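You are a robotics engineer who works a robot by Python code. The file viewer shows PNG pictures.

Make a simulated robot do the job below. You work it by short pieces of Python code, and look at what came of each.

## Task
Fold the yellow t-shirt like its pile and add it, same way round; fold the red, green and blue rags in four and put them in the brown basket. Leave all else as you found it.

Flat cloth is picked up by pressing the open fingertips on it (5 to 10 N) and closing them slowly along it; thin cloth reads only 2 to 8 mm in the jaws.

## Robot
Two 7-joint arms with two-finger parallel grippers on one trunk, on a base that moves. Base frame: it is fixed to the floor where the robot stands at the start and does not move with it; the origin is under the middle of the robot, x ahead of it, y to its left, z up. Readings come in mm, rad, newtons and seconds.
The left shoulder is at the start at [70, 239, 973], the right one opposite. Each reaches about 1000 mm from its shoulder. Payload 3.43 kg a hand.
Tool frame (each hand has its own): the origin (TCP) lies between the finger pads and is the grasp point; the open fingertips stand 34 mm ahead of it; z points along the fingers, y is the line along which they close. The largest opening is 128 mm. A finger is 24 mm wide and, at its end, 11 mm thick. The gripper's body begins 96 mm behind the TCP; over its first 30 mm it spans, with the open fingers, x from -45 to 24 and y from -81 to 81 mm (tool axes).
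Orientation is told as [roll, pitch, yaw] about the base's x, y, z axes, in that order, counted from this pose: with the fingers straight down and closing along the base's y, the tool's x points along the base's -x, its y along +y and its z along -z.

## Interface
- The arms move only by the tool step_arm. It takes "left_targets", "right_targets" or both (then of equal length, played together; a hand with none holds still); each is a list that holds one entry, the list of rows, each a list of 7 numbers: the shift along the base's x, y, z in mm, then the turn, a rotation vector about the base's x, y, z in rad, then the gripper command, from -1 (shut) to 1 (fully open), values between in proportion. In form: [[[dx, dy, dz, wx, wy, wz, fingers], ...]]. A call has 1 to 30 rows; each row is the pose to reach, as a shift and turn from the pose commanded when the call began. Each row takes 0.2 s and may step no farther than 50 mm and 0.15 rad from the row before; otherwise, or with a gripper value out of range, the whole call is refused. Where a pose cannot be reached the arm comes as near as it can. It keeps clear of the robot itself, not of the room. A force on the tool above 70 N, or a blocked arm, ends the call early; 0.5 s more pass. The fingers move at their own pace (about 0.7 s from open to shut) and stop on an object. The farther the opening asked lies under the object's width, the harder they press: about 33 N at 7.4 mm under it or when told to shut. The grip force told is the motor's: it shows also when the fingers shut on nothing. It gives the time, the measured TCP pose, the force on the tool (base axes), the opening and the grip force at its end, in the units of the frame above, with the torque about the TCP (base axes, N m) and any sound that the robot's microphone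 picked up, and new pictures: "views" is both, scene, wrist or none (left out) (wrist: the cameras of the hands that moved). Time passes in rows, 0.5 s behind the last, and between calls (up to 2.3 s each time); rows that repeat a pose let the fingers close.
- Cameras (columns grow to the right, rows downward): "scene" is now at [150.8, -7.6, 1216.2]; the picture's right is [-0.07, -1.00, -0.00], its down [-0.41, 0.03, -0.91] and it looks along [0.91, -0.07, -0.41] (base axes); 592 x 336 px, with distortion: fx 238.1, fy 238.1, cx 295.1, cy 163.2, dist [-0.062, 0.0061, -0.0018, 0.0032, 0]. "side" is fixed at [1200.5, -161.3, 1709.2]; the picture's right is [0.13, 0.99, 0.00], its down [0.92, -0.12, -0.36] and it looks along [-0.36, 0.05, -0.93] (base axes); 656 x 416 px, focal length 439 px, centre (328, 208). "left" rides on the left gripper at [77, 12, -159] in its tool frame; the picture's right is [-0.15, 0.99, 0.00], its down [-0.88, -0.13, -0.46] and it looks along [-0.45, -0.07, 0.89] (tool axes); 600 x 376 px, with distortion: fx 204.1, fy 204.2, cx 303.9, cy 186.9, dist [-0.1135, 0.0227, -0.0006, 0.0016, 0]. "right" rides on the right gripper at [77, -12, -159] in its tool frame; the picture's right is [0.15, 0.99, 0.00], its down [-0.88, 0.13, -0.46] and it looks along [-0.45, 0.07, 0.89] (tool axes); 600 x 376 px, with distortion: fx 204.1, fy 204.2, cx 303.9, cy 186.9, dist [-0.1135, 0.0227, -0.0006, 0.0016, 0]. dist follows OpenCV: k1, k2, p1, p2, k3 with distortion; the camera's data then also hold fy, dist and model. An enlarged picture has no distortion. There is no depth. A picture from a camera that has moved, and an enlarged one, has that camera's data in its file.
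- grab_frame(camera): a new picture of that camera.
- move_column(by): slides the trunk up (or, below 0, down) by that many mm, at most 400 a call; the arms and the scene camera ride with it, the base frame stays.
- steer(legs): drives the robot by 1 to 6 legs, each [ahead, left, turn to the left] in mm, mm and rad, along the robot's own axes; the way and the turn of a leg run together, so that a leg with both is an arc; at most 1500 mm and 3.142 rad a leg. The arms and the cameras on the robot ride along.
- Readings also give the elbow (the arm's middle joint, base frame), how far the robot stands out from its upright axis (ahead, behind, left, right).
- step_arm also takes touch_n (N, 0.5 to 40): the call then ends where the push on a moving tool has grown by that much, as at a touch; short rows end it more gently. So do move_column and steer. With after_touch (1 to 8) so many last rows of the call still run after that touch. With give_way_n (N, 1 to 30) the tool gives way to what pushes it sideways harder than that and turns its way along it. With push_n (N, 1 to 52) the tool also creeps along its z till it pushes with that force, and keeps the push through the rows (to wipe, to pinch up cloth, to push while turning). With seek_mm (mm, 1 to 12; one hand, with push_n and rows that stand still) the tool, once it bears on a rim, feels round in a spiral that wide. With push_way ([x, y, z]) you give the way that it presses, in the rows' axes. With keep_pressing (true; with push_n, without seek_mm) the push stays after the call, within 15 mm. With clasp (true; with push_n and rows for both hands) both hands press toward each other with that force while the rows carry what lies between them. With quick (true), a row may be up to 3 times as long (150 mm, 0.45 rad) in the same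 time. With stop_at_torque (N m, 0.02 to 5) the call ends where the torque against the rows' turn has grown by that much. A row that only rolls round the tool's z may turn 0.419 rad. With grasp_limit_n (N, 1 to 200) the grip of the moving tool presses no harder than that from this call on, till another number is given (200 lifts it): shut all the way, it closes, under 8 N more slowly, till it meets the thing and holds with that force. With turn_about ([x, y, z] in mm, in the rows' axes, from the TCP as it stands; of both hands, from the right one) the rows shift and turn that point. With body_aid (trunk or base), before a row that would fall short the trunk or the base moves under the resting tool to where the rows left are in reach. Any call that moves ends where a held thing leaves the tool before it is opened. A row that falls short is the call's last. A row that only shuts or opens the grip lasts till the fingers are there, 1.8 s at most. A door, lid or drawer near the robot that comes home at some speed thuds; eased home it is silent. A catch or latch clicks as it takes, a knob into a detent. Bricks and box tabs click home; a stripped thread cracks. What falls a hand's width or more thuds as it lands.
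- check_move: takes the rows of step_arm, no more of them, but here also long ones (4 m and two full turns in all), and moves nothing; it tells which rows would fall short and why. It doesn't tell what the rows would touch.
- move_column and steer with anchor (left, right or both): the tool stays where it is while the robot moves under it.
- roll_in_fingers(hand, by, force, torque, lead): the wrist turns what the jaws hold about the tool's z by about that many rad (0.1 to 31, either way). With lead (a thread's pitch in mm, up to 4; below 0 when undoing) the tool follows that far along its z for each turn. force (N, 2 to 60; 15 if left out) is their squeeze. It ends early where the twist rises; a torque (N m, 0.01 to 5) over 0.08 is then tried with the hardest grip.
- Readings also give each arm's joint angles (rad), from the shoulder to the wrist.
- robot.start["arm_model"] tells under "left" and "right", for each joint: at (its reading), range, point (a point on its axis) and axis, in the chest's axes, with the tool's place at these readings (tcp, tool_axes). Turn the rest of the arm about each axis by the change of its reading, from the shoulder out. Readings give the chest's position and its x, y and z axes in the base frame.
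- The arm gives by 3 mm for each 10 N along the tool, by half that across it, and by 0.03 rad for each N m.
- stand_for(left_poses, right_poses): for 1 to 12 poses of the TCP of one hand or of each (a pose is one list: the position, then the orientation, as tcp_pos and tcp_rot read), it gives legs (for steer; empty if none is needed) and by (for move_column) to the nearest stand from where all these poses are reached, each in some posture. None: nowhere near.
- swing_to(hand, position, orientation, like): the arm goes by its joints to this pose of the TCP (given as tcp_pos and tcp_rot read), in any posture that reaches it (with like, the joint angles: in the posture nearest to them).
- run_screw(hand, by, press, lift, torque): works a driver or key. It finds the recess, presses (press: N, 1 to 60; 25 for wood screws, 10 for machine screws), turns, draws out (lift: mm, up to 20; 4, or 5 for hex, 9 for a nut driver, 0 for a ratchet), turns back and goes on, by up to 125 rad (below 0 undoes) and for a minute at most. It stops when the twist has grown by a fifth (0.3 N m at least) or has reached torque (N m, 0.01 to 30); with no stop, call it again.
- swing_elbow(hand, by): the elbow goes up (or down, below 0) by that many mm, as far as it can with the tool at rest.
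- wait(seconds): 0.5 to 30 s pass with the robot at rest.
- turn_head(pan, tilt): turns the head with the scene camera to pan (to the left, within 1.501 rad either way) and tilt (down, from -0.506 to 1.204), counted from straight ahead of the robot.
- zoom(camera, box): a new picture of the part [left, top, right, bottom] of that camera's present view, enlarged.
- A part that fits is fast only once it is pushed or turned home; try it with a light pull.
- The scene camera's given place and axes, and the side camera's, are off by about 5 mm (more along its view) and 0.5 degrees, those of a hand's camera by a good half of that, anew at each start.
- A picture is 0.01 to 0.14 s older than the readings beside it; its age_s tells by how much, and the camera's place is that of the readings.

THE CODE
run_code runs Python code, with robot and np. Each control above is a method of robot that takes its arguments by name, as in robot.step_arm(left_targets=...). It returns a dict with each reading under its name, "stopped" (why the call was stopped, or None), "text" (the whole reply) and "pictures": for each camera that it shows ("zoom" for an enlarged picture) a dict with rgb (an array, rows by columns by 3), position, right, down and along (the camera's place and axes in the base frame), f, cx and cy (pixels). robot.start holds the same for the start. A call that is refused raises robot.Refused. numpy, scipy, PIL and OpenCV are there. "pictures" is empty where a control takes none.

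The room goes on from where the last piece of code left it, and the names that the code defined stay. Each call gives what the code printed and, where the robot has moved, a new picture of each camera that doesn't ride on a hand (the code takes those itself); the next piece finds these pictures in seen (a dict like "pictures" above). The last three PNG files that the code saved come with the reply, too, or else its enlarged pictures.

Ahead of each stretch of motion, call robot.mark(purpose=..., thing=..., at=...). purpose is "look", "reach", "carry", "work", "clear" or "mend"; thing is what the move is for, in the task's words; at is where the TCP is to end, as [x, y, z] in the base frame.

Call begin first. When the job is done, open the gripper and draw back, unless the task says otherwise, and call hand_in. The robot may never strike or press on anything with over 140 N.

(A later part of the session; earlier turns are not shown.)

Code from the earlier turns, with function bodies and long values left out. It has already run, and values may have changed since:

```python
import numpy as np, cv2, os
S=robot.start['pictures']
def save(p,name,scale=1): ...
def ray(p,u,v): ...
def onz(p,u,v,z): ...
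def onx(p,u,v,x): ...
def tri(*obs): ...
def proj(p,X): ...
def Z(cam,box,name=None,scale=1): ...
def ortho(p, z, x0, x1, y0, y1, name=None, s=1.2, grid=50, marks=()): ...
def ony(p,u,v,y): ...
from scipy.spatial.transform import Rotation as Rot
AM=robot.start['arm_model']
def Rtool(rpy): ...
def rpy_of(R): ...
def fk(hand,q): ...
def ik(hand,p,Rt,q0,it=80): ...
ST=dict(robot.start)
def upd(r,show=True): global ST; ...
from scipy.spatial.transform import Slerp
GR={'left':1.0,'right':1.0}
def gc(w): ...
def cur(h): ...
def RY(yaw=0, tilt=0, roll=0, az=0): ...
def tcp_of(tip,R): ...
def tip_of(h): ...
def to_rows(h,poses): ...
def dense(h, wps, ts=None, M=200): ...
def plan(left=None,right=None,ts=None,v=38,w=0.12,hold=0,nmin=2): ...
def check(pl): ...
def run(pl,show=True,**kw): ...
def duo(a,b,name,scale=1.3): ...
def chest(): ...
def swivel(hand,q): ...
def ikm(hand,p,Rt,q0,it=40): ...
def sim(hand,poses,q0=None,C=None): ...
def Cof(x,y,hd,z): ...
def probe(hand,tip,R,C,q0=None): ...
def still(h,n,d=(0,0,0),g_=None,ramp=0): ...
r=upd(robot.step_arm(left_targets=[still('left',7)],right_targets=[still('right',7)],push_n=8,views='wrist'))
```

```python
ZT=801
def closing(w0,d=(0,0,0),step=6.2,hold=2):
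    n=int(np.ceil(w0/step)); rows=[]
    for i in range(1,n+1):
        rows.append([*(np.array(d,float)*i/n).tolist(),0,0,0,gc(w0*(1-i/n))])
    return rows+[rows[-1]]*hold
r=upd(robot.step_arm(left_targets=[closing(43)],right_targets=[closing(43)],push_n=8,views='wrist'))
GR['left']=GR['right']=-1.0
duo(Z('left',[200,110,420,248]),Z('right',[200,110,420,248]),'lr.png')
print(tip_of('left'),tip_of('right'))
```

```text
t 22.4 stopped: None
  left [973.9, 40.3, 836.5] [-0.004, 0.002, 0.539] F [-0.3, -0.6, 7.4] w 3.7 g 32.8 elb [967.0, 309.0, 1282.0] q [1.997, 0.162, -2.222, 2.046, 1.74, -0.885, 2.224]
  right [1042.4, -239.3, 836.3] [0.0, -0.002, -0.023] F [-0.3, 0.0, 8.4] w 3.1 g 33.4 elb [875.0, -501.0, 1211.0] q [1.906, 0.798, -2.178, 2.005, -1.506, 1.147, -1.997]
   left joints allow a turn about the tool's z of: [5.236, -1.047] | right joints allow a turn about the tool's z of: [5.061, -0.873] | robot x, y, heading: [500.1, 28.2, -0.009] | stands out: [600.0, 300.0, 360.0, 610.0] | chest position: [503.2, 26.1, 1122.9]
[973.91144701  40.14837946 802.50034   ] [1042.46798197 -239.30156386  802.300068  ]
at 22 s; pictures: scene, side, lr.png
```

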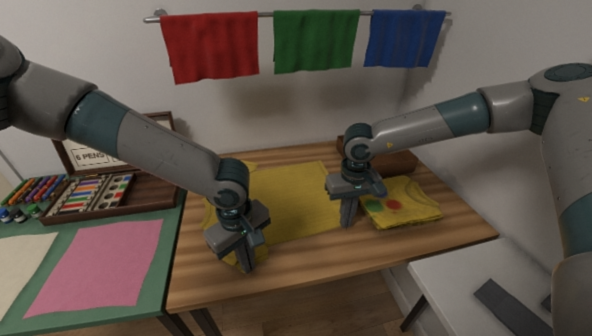

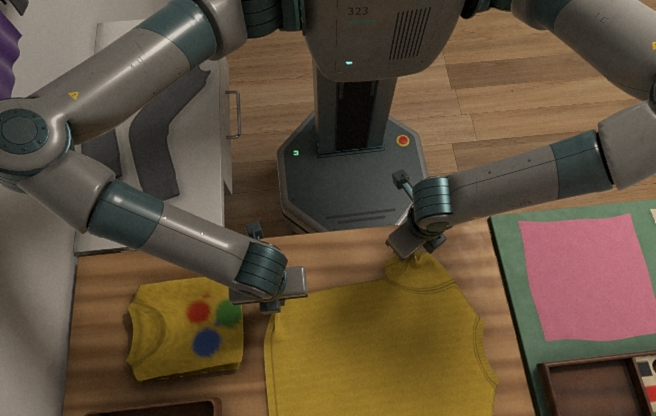

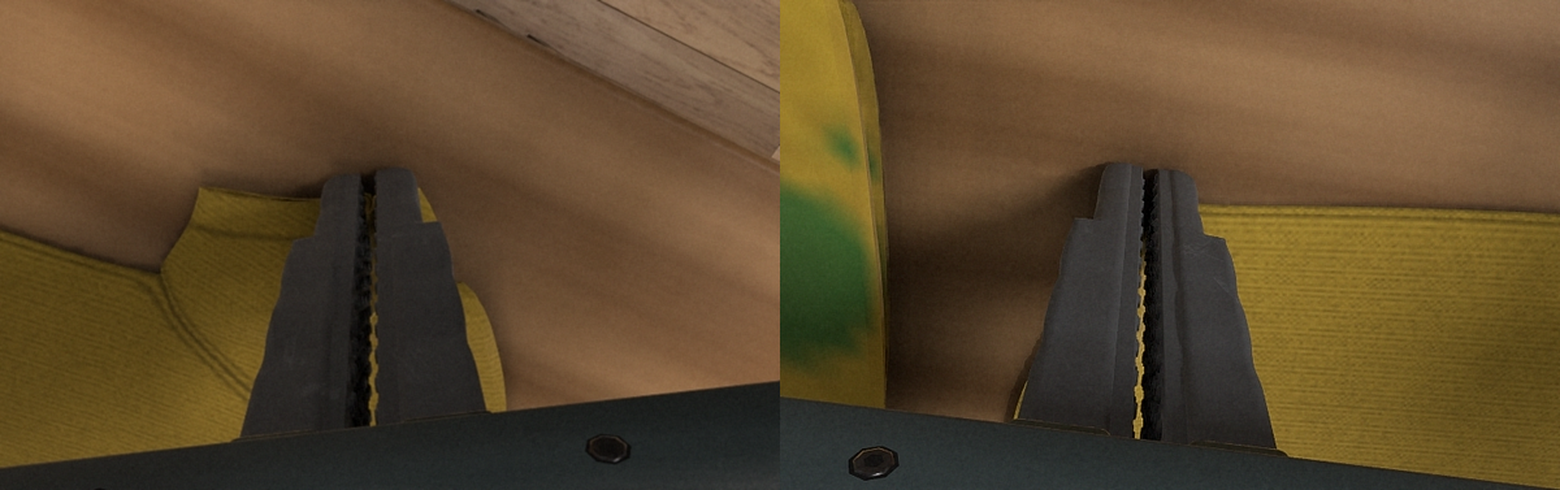

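```python
def side_top(name,x0=900,x1=1330,y0=-360,y1=230,z=804,s=1.8,marks=()):
    # enlarged side view of that patch, as a top view
    c_=proj(S['side'],np.array([[x,y,z] for x in(x0,x1) for y in(y0,y1)]))
    lo=np.clip(c_.min(0),0,[656,416]); hi=np.clip(c_.max(0),0,[656,416])
    p=Z('side',[int(lo[0]),int(lo[1]),int(hi[0]),int(hi[1])]); ortho(p,z,x0,x1,y0,y1,name,s=s,marks=marks); return p
def scene_top(name,x0=900,x1=1520,y0=-360,y1=230,z=804,s=1.6,marks=()):
    p0=robot.grab_frame(camera='scene')['pictures']['scene']
    c_=proj(p0,np.array([[x,y,z] for x in(x0,x1) for y in(y0,y1)]))
    lo=np.clip(c_.min(0),0,[592,336]); hi=np.clip(c_.max(0),0,[592,336])
    p=Z('scene',[int(lo[0]),int(lo[1]),int(hi[0]),int(hi[1])]); ortho(p,z,x0,x1,y0,y1,name,s=s,marks=marks); return p
side_top('o1.png'); scene_top('o2.png');
```

```text
at 22 s; pictures: o1.png, o2.png
```

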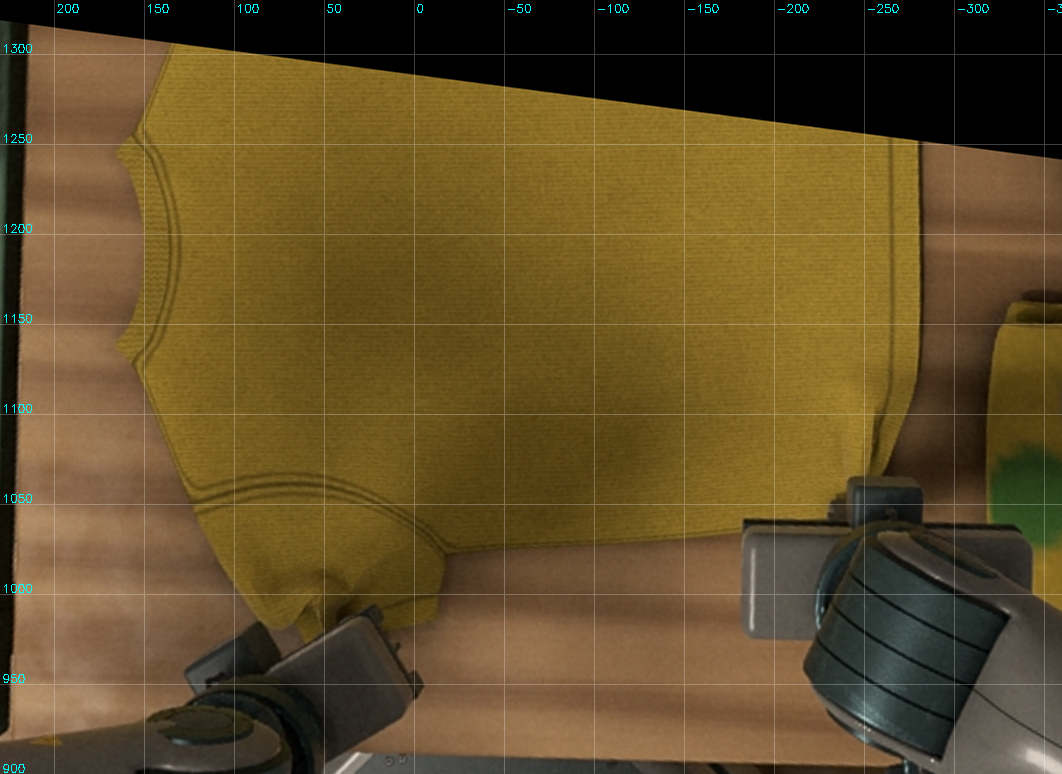

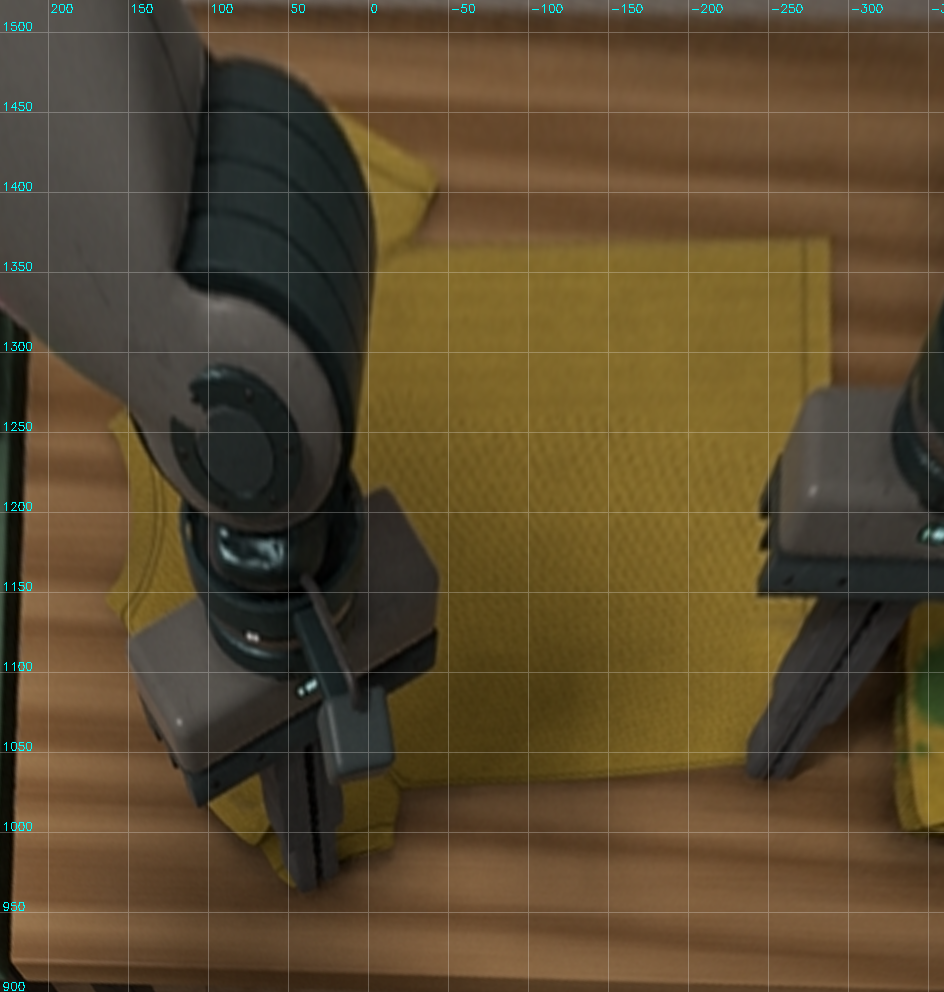

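```python
def arc(h,end,Rend,k=0.8,n=8,hmax=None):
    a=tip_of(h); Ra=cur(h)[1]; end=np.array(end,float); r_=np.linalg.norm((end-a)[:2])/2
    H=k*r_ if hmax is None else hmax
    sl=Slerp([0,1],Rot.from_matrix([Ra,Rend])); w=[]
    for i in range(1,n+1):
        th=np.pi*i/n; s_=0.75*(1-np.cos(th))/2+0.25*i/n
        p=a+(end-a)*s_; p[2]+=H*np.sin(th); w.append((p,sl(i/n).as_matrix(),None))
    return w
pl=plan(left=arc('left',(1238,43,816),RY(-30)),right=arc('right',(1174,-240,814),RY(1,-22),k=0.85),v=26)
check(pl); print([o[3].round() for o in sim('right',pl['right'])][::4])
robot.mark(purpose='work',thing='yellow t-shirt, fold near side in',at=[1238,43,850])
r=run(pl,views='wrist')
duo(r['pictures']['left'],r['pictures']['right'],'lr.png')
side_top('o1.png'); scene_top('o2.png');
```

```text
17 rows; every row is in reach
[array([ 876., -500., 1211.]), array([ 887., -482., 1225.]), array([ 915., -447., 1221.]), array([ 950., -398., 1192.]), array([ 970., -363., 1144.])]
t 26.4 stopped: None
  left [1237.4, 43.6, 847.1] [0.004, -0.004, -0.52] F [-0.6, -0.8, 0.5] w 3.4 g 32.6 elb [998.0, 275.0, 1167.0] q [1.705, 0.093, -1.988, 1.038, 1.894, -1.293, 0.356]
  right [1185.9, -239.8, 844.4] [0.005, 0.38, 0.017] F [-1.3, 1.2, 4.3] w 3.1 g 33.2 elb [969.0, -367.0, 1157.0] q [1.693, 0.433, -2.056, 1.014, -1.061, 1.604, -2.683]
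   left joints allow a turn about the tool's z of: [3.316, -2.793] | right joints allow a turn about the tool's z of: [5.76, -0.349] | robot x, y, heading: [500.1, 28.2, -0.009] | stands out: [840.0, 300.0, 340.0, 480.0] | chest position: [505.2, 26.2, 1122.8]
at 27 s; pictures: scene, side, lr.png, o1.png, o2.png
```

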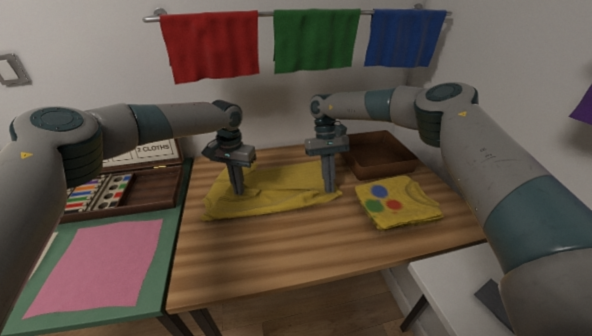

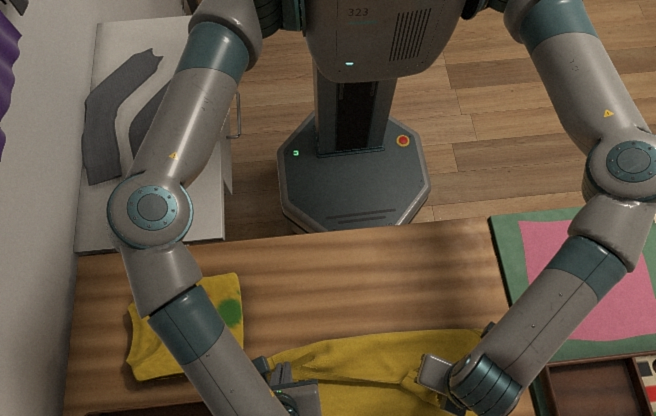

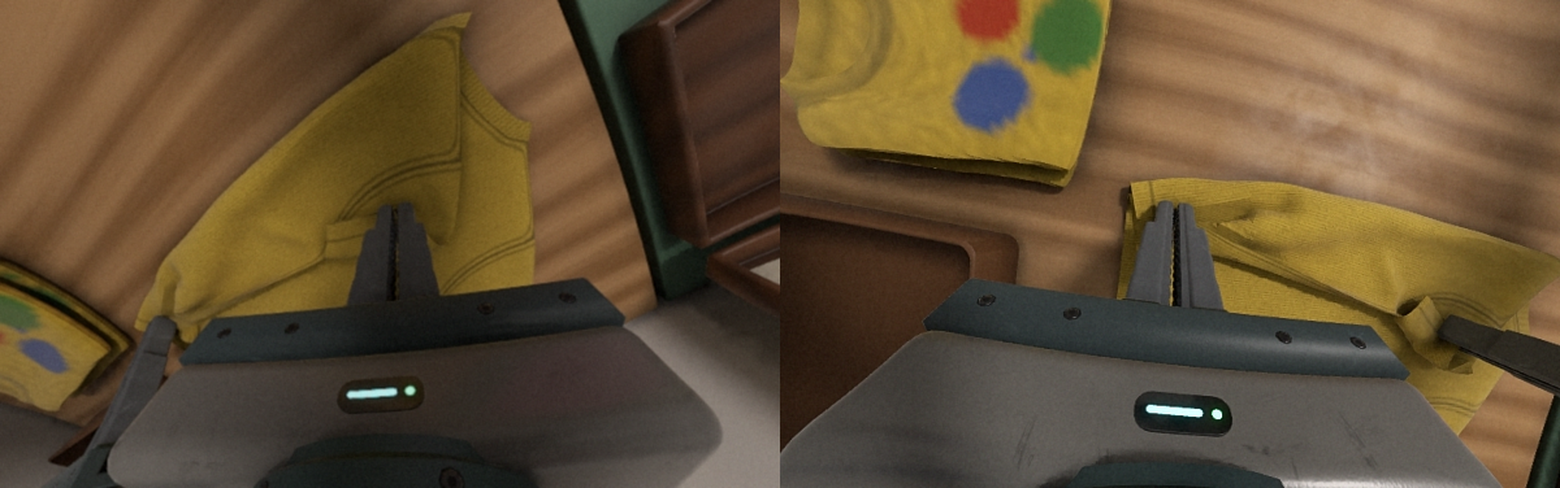

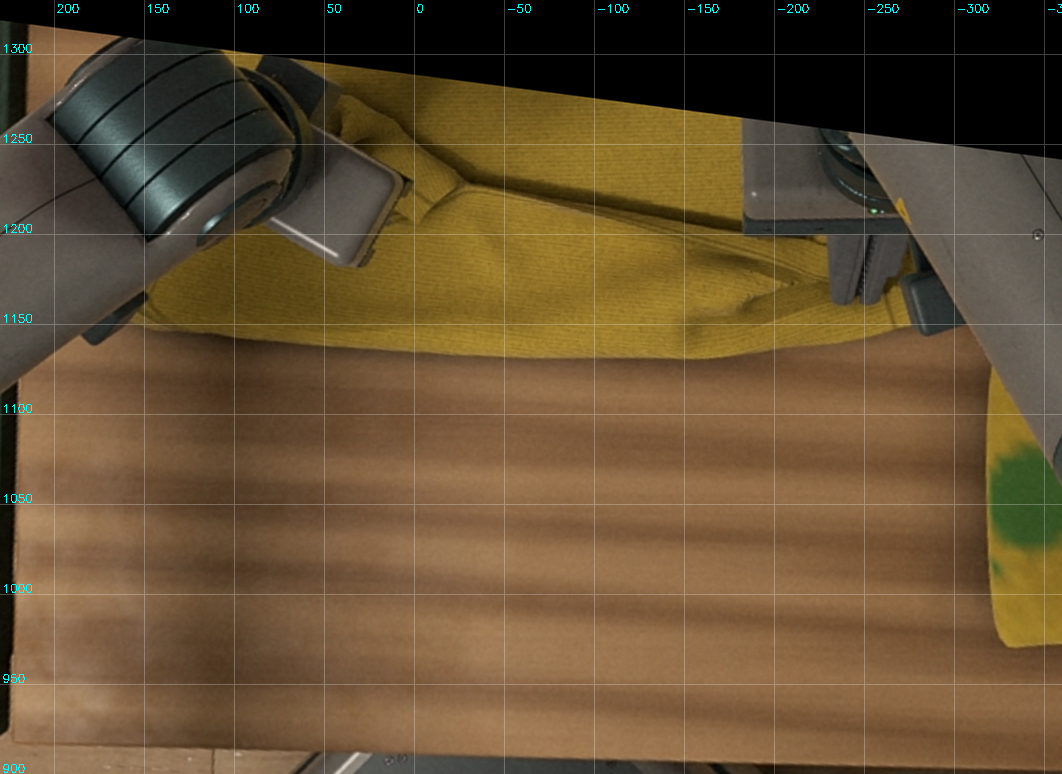

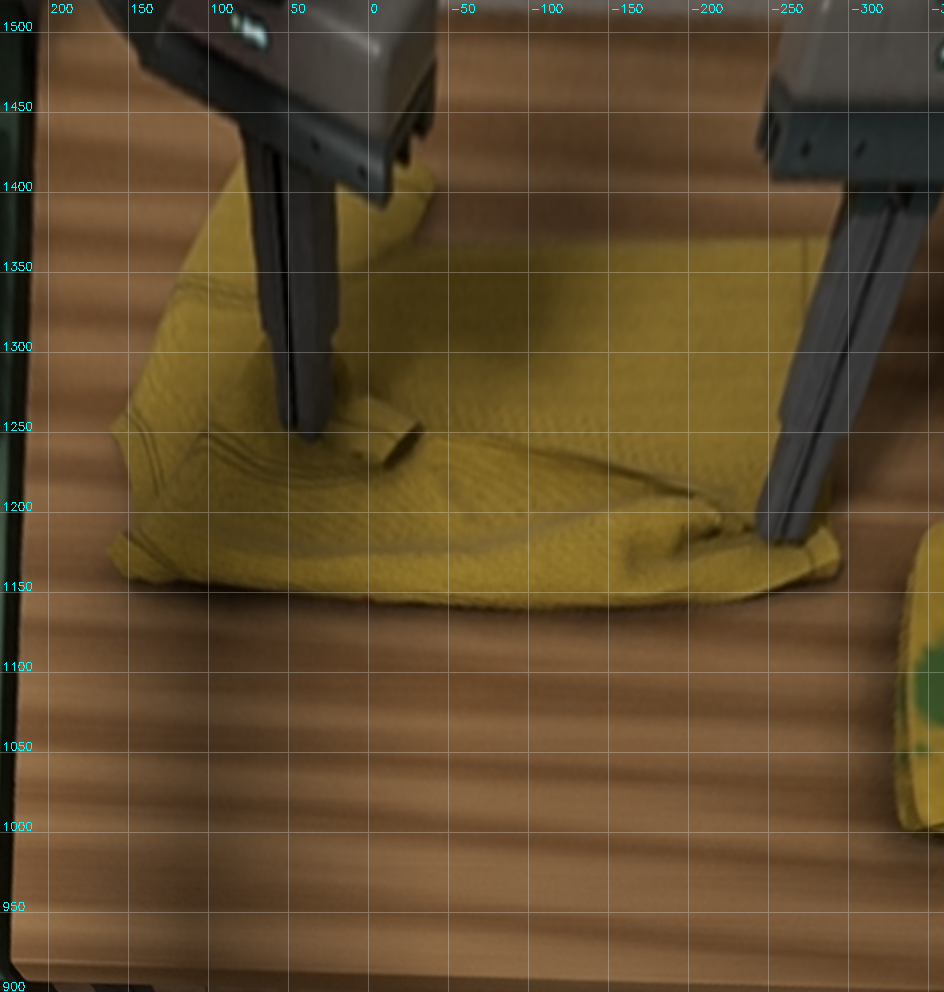

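```python
Z('scene',[195,150,355,240],'a.png',2)
duo(Z('left',[100,0,430,260]),Z('right',[230,90,600,340]),'lr.png',1.4)
Z('side',[250,310,500,416],'b.png',1.8);
```

```text
at 27 s; pictures: a.png, lr.png, b.png
```

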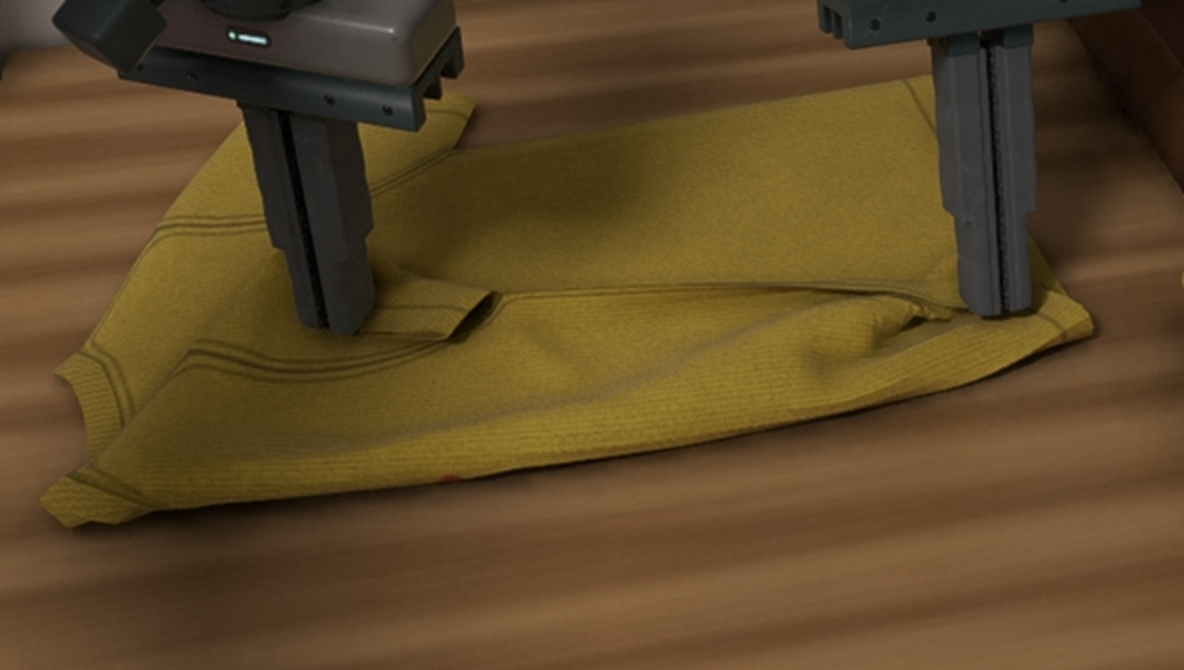

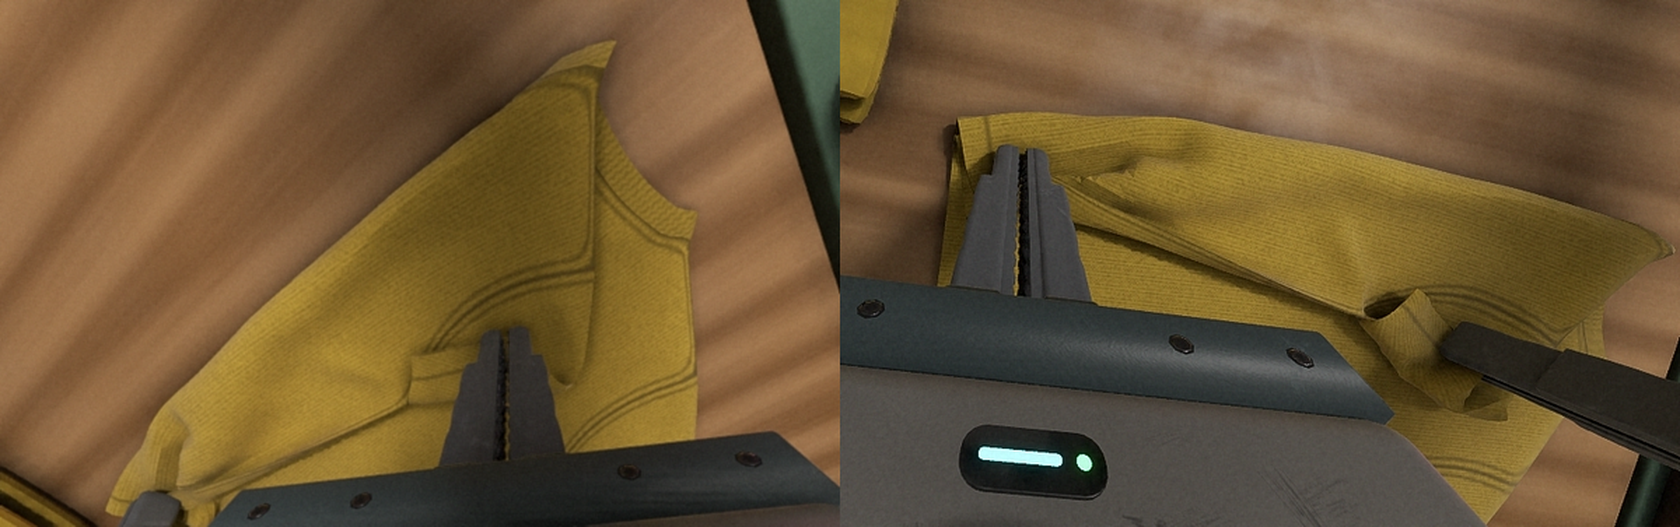

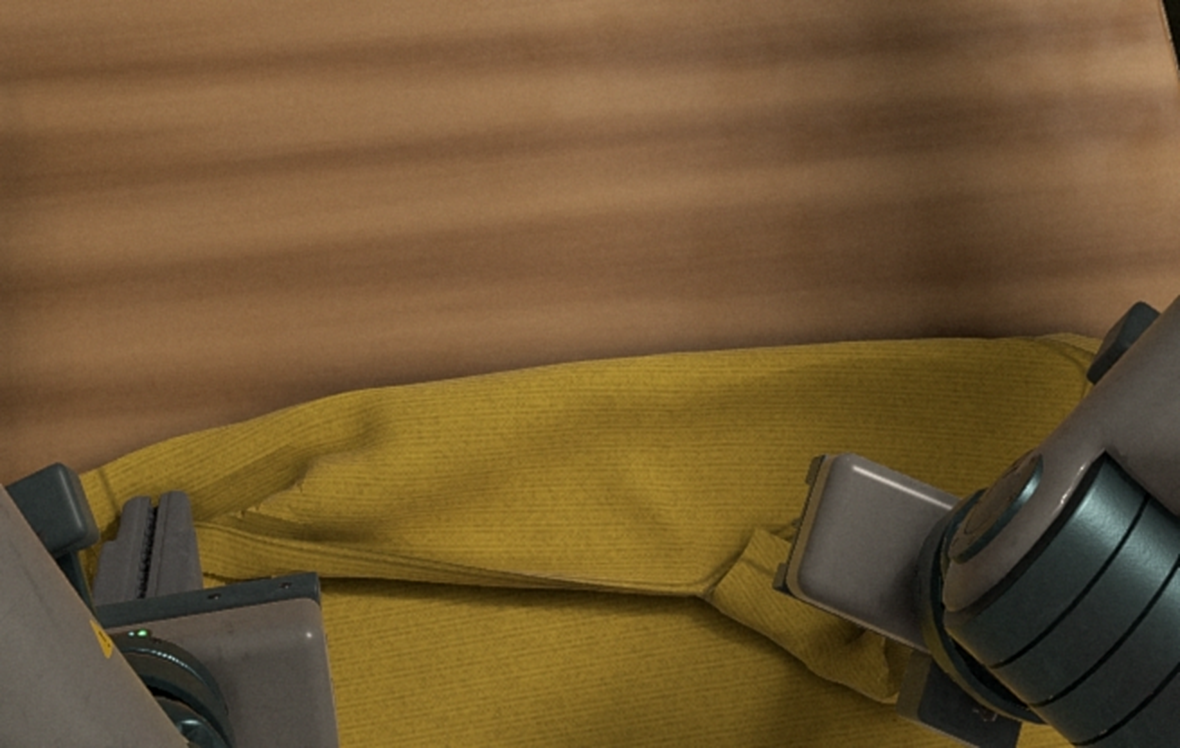

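```python
pl=plan(left=[((1215,43,862),RY(-22),None),((1150,42,900),RY(-8),None),((1076,41,908),RY(5),None)],
        right=[((1160,-240,836),RY(0,-22),None),((1122,-240,848),RY(0,-20),None),((1078,-240,846),RY(0,-15),None)],v=24)
check(pl); print([o[3].round() for o in sim('right',pl['right'])][::3])
robot.mark(purpose='mend',thing='yellow t-shirt, near fold rolled too far',at=[1076,41,942])
r=run(pl,views='wrist')
duo(r['pictures']['left'],r['pictures']['right'],'lr.png')
Z('scene',[185,140,365,250],'a.png',2); side_top('o1.png');
```

```text
11 rows; every row is in reach
[array([ 971., -366., 1150.]), array([ 960., -387., 1173.]), array([ 939., -423., 1191.]), array([ 914., -457., 1203.])]
t 29.2 stopped: None
  left [1076.5, 41.0, 941.5] [-0.002, 0.009, 0.082] F [0.5, -1.0, 0.5] w 3.4 g 33.2 elb [958.0, 340.0, 1294.0] q [2.021, 0.243, -2.039, 1.719, 1.988, -1.187, 1.375]
  right [1087.8, -240.4, 877.0] [0.003, 0.272, 0.0] F [0.1, 0.7, 0.1] w 3.1 g 33.3 elb [910.0, -458.0, 1214.0] q [1.878, 0.67, -2.107, 1.623, -1.133, 1.41, -2.347]
   left joints allow a turn about the tool's z of: [4.363, -1.92] | right joints allow a turn about the tool's z of: [5.411, -0.698] | robot x, y, heading: [500.1, 28.2, -0.009] | stands out: [720.0, 300.0, 390.0, 570.0] | chest position: [505.1, 26.1, 1122.3]
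at 30 s; pictures: scene, side, lr.png, a.png, o1.png
```

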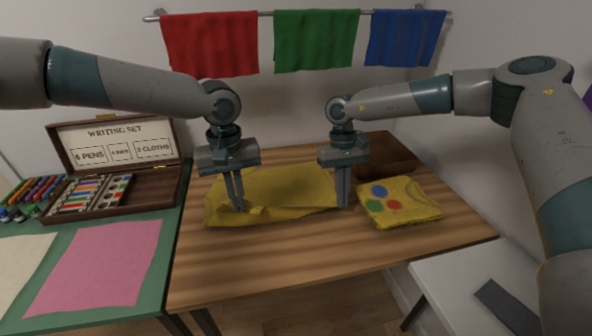

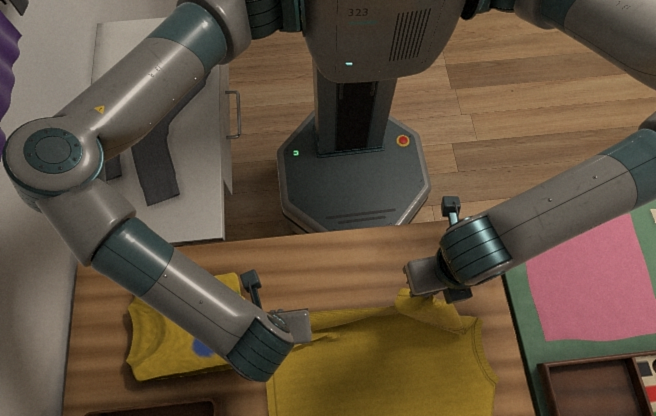

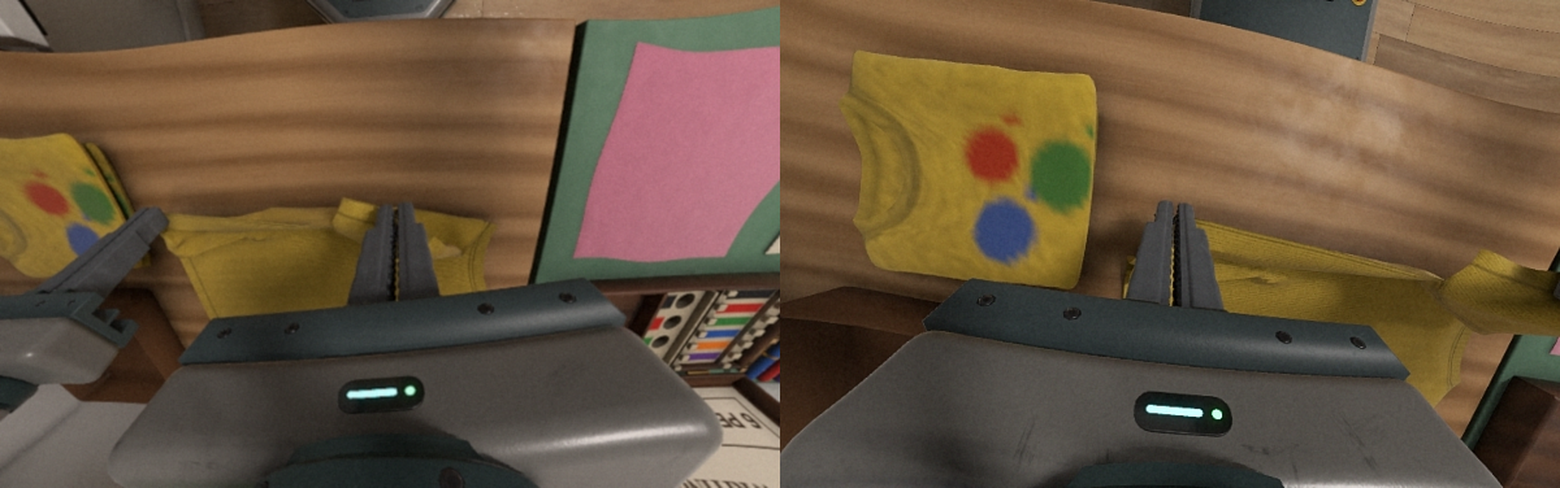

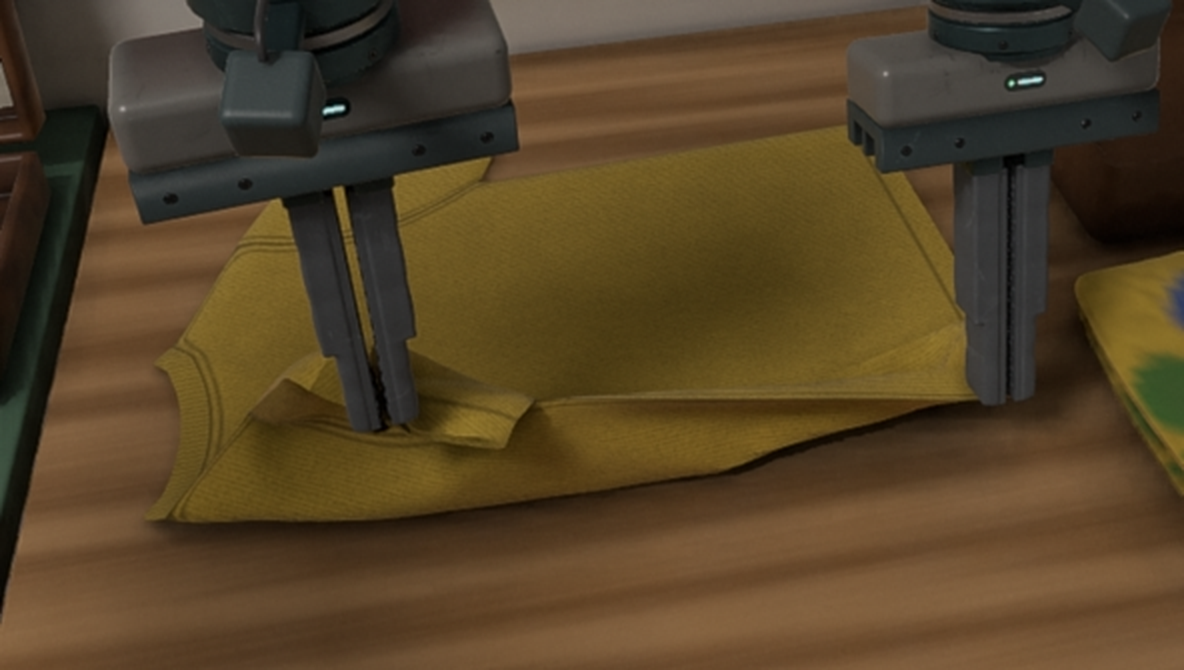

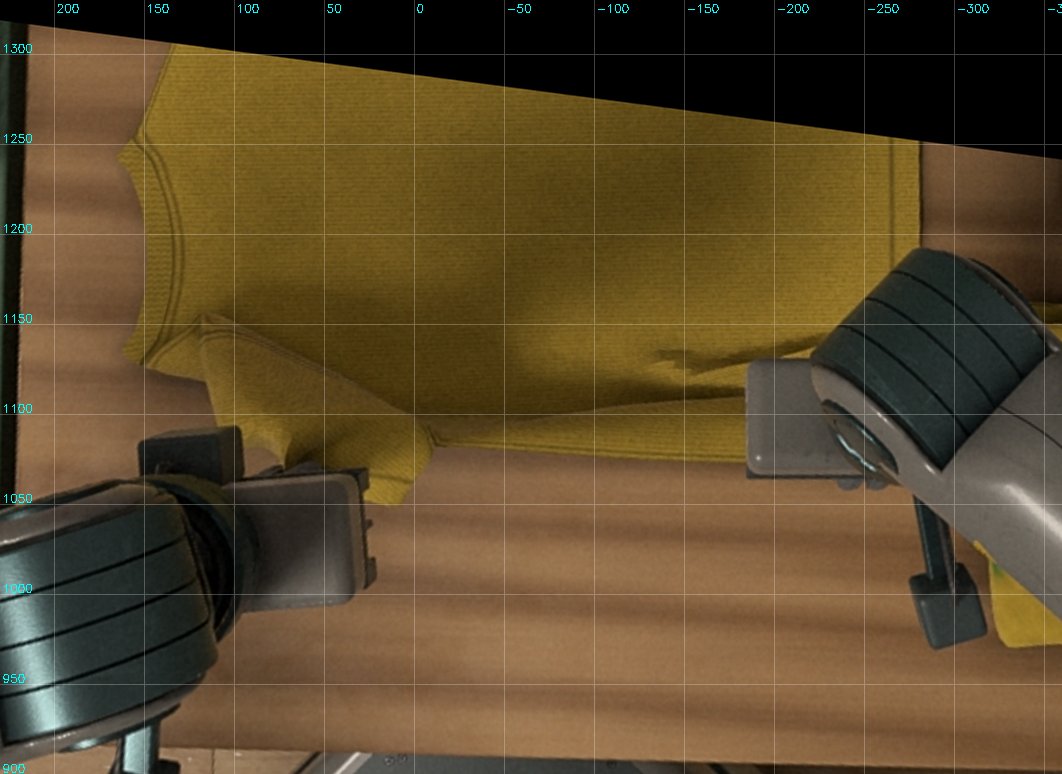

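```python
pl=plan(left=[((1125,42,900),RY(-8,-6),None),((1168,42,872),RY(-22,-15),None)],
        right=[((1102,-241,851),RY(5,-25),None),((1128,-242,846),RY(10,-35),None)],v=20)
check(pl); o=sim('right',pl['right']); print(o[-1][0].round(2),o[-1][3].round())
robot.mark(purpose='work',thing='yellow t-shirt, fold near side in',at=[1176,42,905])
r=run(pl,views='wrist')
duo(r['pictures']['left'],r['pictures']['right'],'lr.png')
Z('scene',[185,140,365,250],'a.png',2); side_top('o1.png');
```

```text
8 rows; every row is in reach
[ 1.69  0.39 -2.08  0.92 -0.93  1.83 -2.88] [ 975. -353. 1154.]
t 32.0 stopped: None
  left [1176.5, 41.8, 905.5] [-0.092, 0.234, -0.388] F [0.6, -0.3, 0.5] w 3.4 g 33.2 elb [994.0, 279.0, 1194.0] q [1.766, 0.101, -1.944, 1.051, 2.108, -1.531, 0.482]
  right [1147.0, -241.8, 874.7] [0.117, 0.59, 0.206] F [-0.1, 1.2, -0.1] w 3.1 g 32.8 elb [970.0, -362.0, 1158.0] q [1.695, 0.421, -2.054, 0.974, -0.955, 1.82, -2.845]
   left joints allow a turn about the tool's z of: [3.491, -2.793] | right joints allow a turn about the tool's z of: [5.934, -0.175] | robot x, y, heading: [500.1, 28.2, -0.009] | stands out: [850.0, 300.0, 340.0, 470.0] | chest position: [505.6, 26.3, 1122.4]
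at 32 s; pictures: scene, side, lr.png, a.png, o1.png
```

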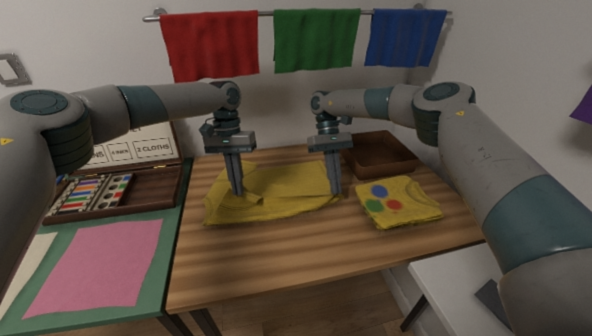

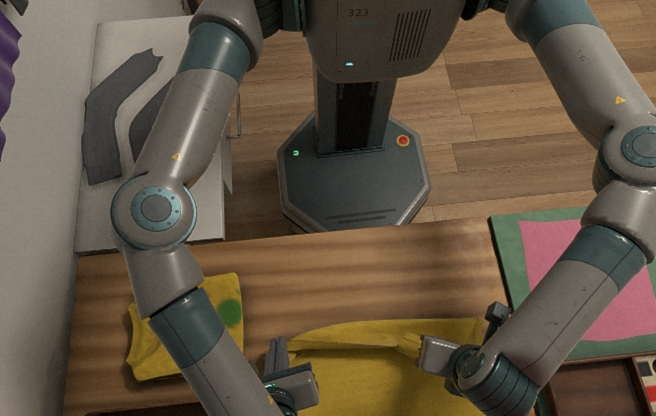

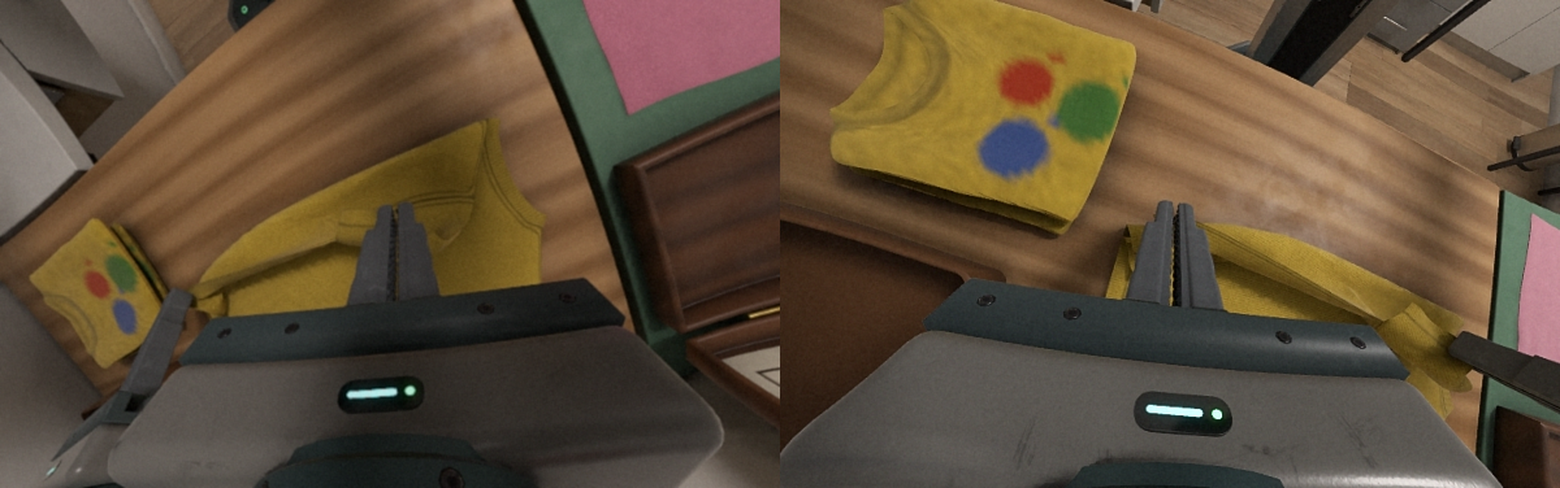

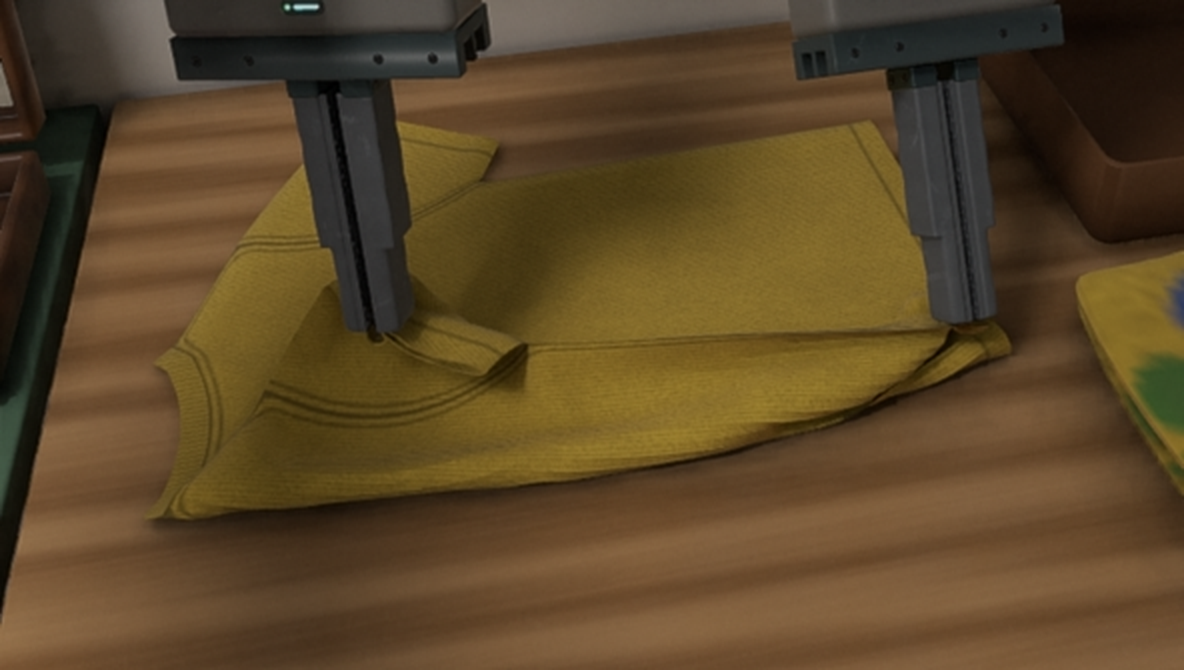

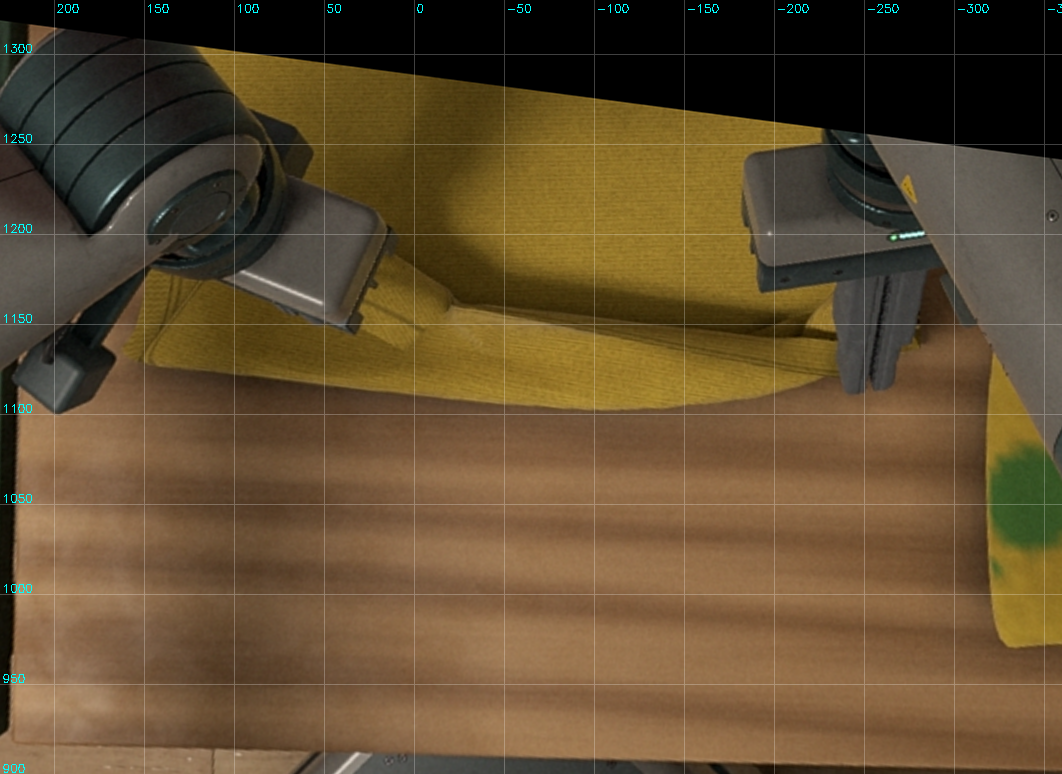

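```python
Rr=cur('right')[1]; t_=tip_of('right')
poses=[(tcp_of(t_+d,Rr),Rr,gc(w_)) for d,w_ in (((2,0,0),14),((8,0,0),26),((18,0,2),36),((28,0,10),44),((34,0,28),44))]
robot.mark(purpose='clear',thing='yellow t-shirt, hem corner',at=poses[-1][0].round().tolist())
check({'right':poses})
r=run({'right':poses},views='wrist')
save(r['pictures']['right'],'r.png',1.5)
Z('scene',[185,140,365,250],'a.png',2); side_top('o1.png');
```

```text
5 rows; every row is in reach
t 34.4 stopped: None
  left [1176.7, 41.7, 905.1] [-0.092, 0.236, -0.388] F [0.1, -0.5, 0.8] w 3.4 g 32.7 elb [994.0, 278.0, 1194.0] q [1.766, 0.101, -1.944, 1.051, 2.108, -1.531, 0.48]
  right [1180.9, -242.1, 901.7] [0.12, 0.595, 0.208] F [0.1, 0.6, 0.3] w 43.9 g 0.1 elb [984.0, -319.0, 1153.0] q [1.679, 0.316, -2.039, 0.707, -0.97, 1.944, -2.971]
   right joints allow a turn about the tool's z of: [6.109, 0.0] | robot x, y, heading: [500.1, 28.2, -0.009] | stands out: [880.0, 300.0, 340.0, 430.0] | chest position: [506.0, 26.3, 1122.4]
at 34 s; pictures: scene, side, r.png, a.png, o1.png
```

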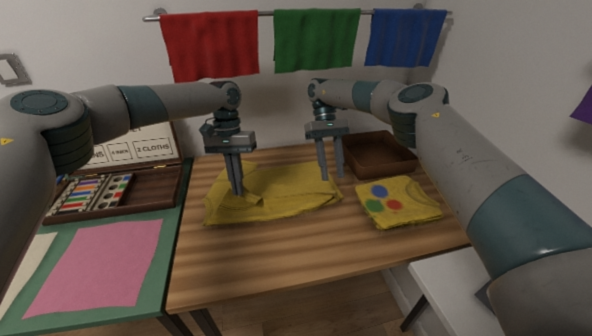

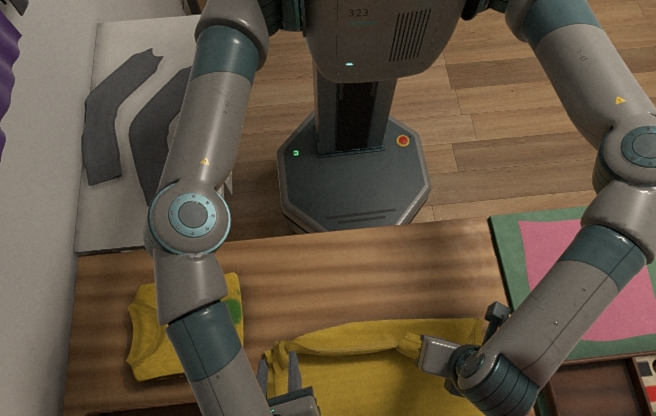

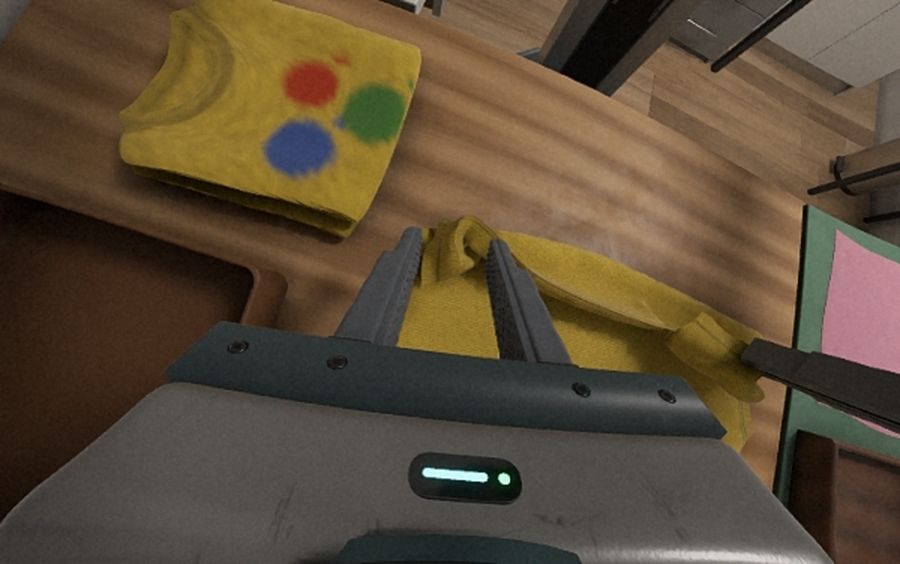

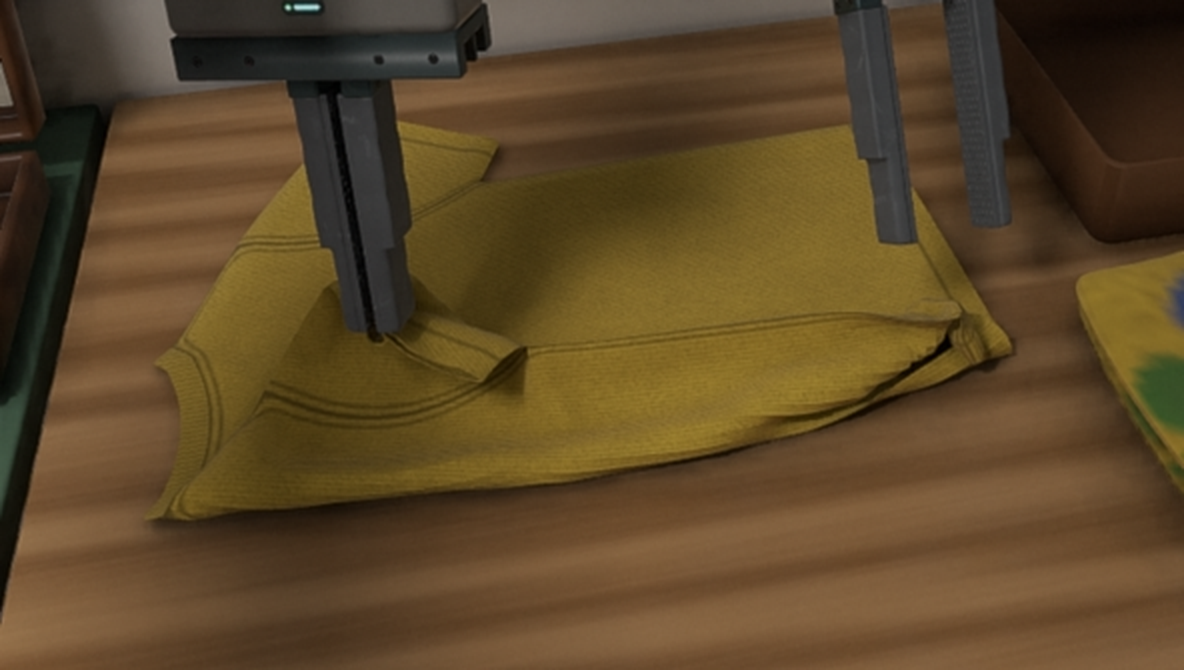

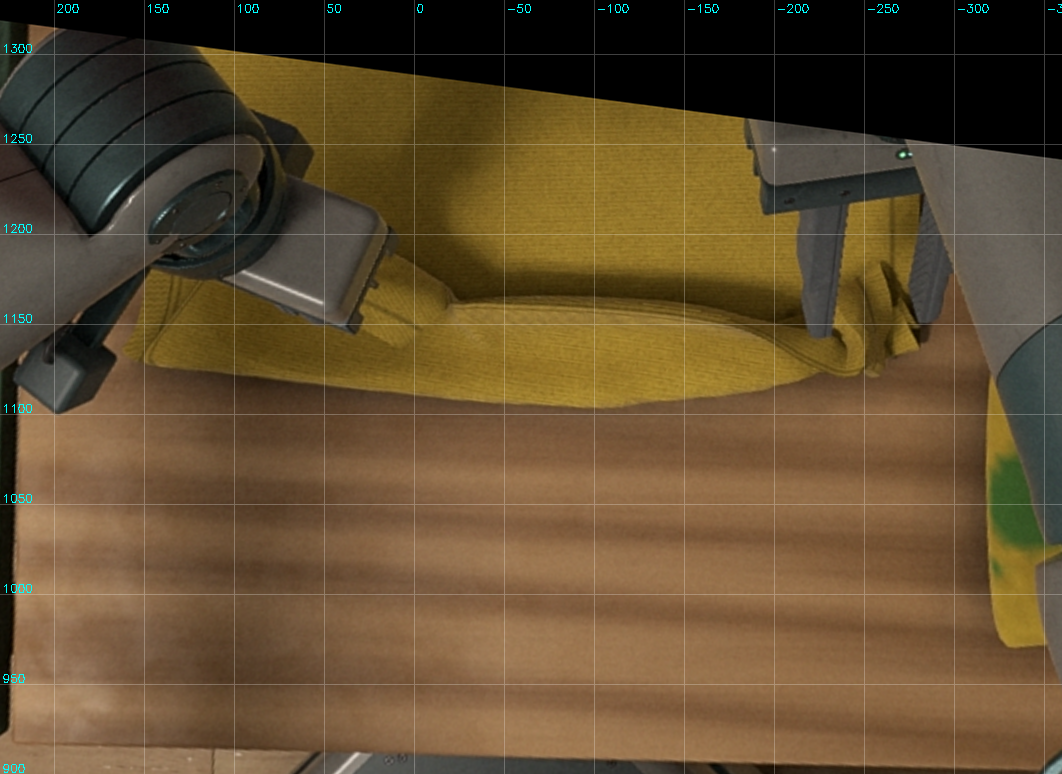

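```python
Z('scene',[290,170,355,225],'a.png',1.8)
Z('right',[250,120,400,230],'b.png',1.8)
Z('side',[250,320,360,400],'c.png',1.6);
```

```text
at 34 s; pictures: a.png, b.png, c.png
```

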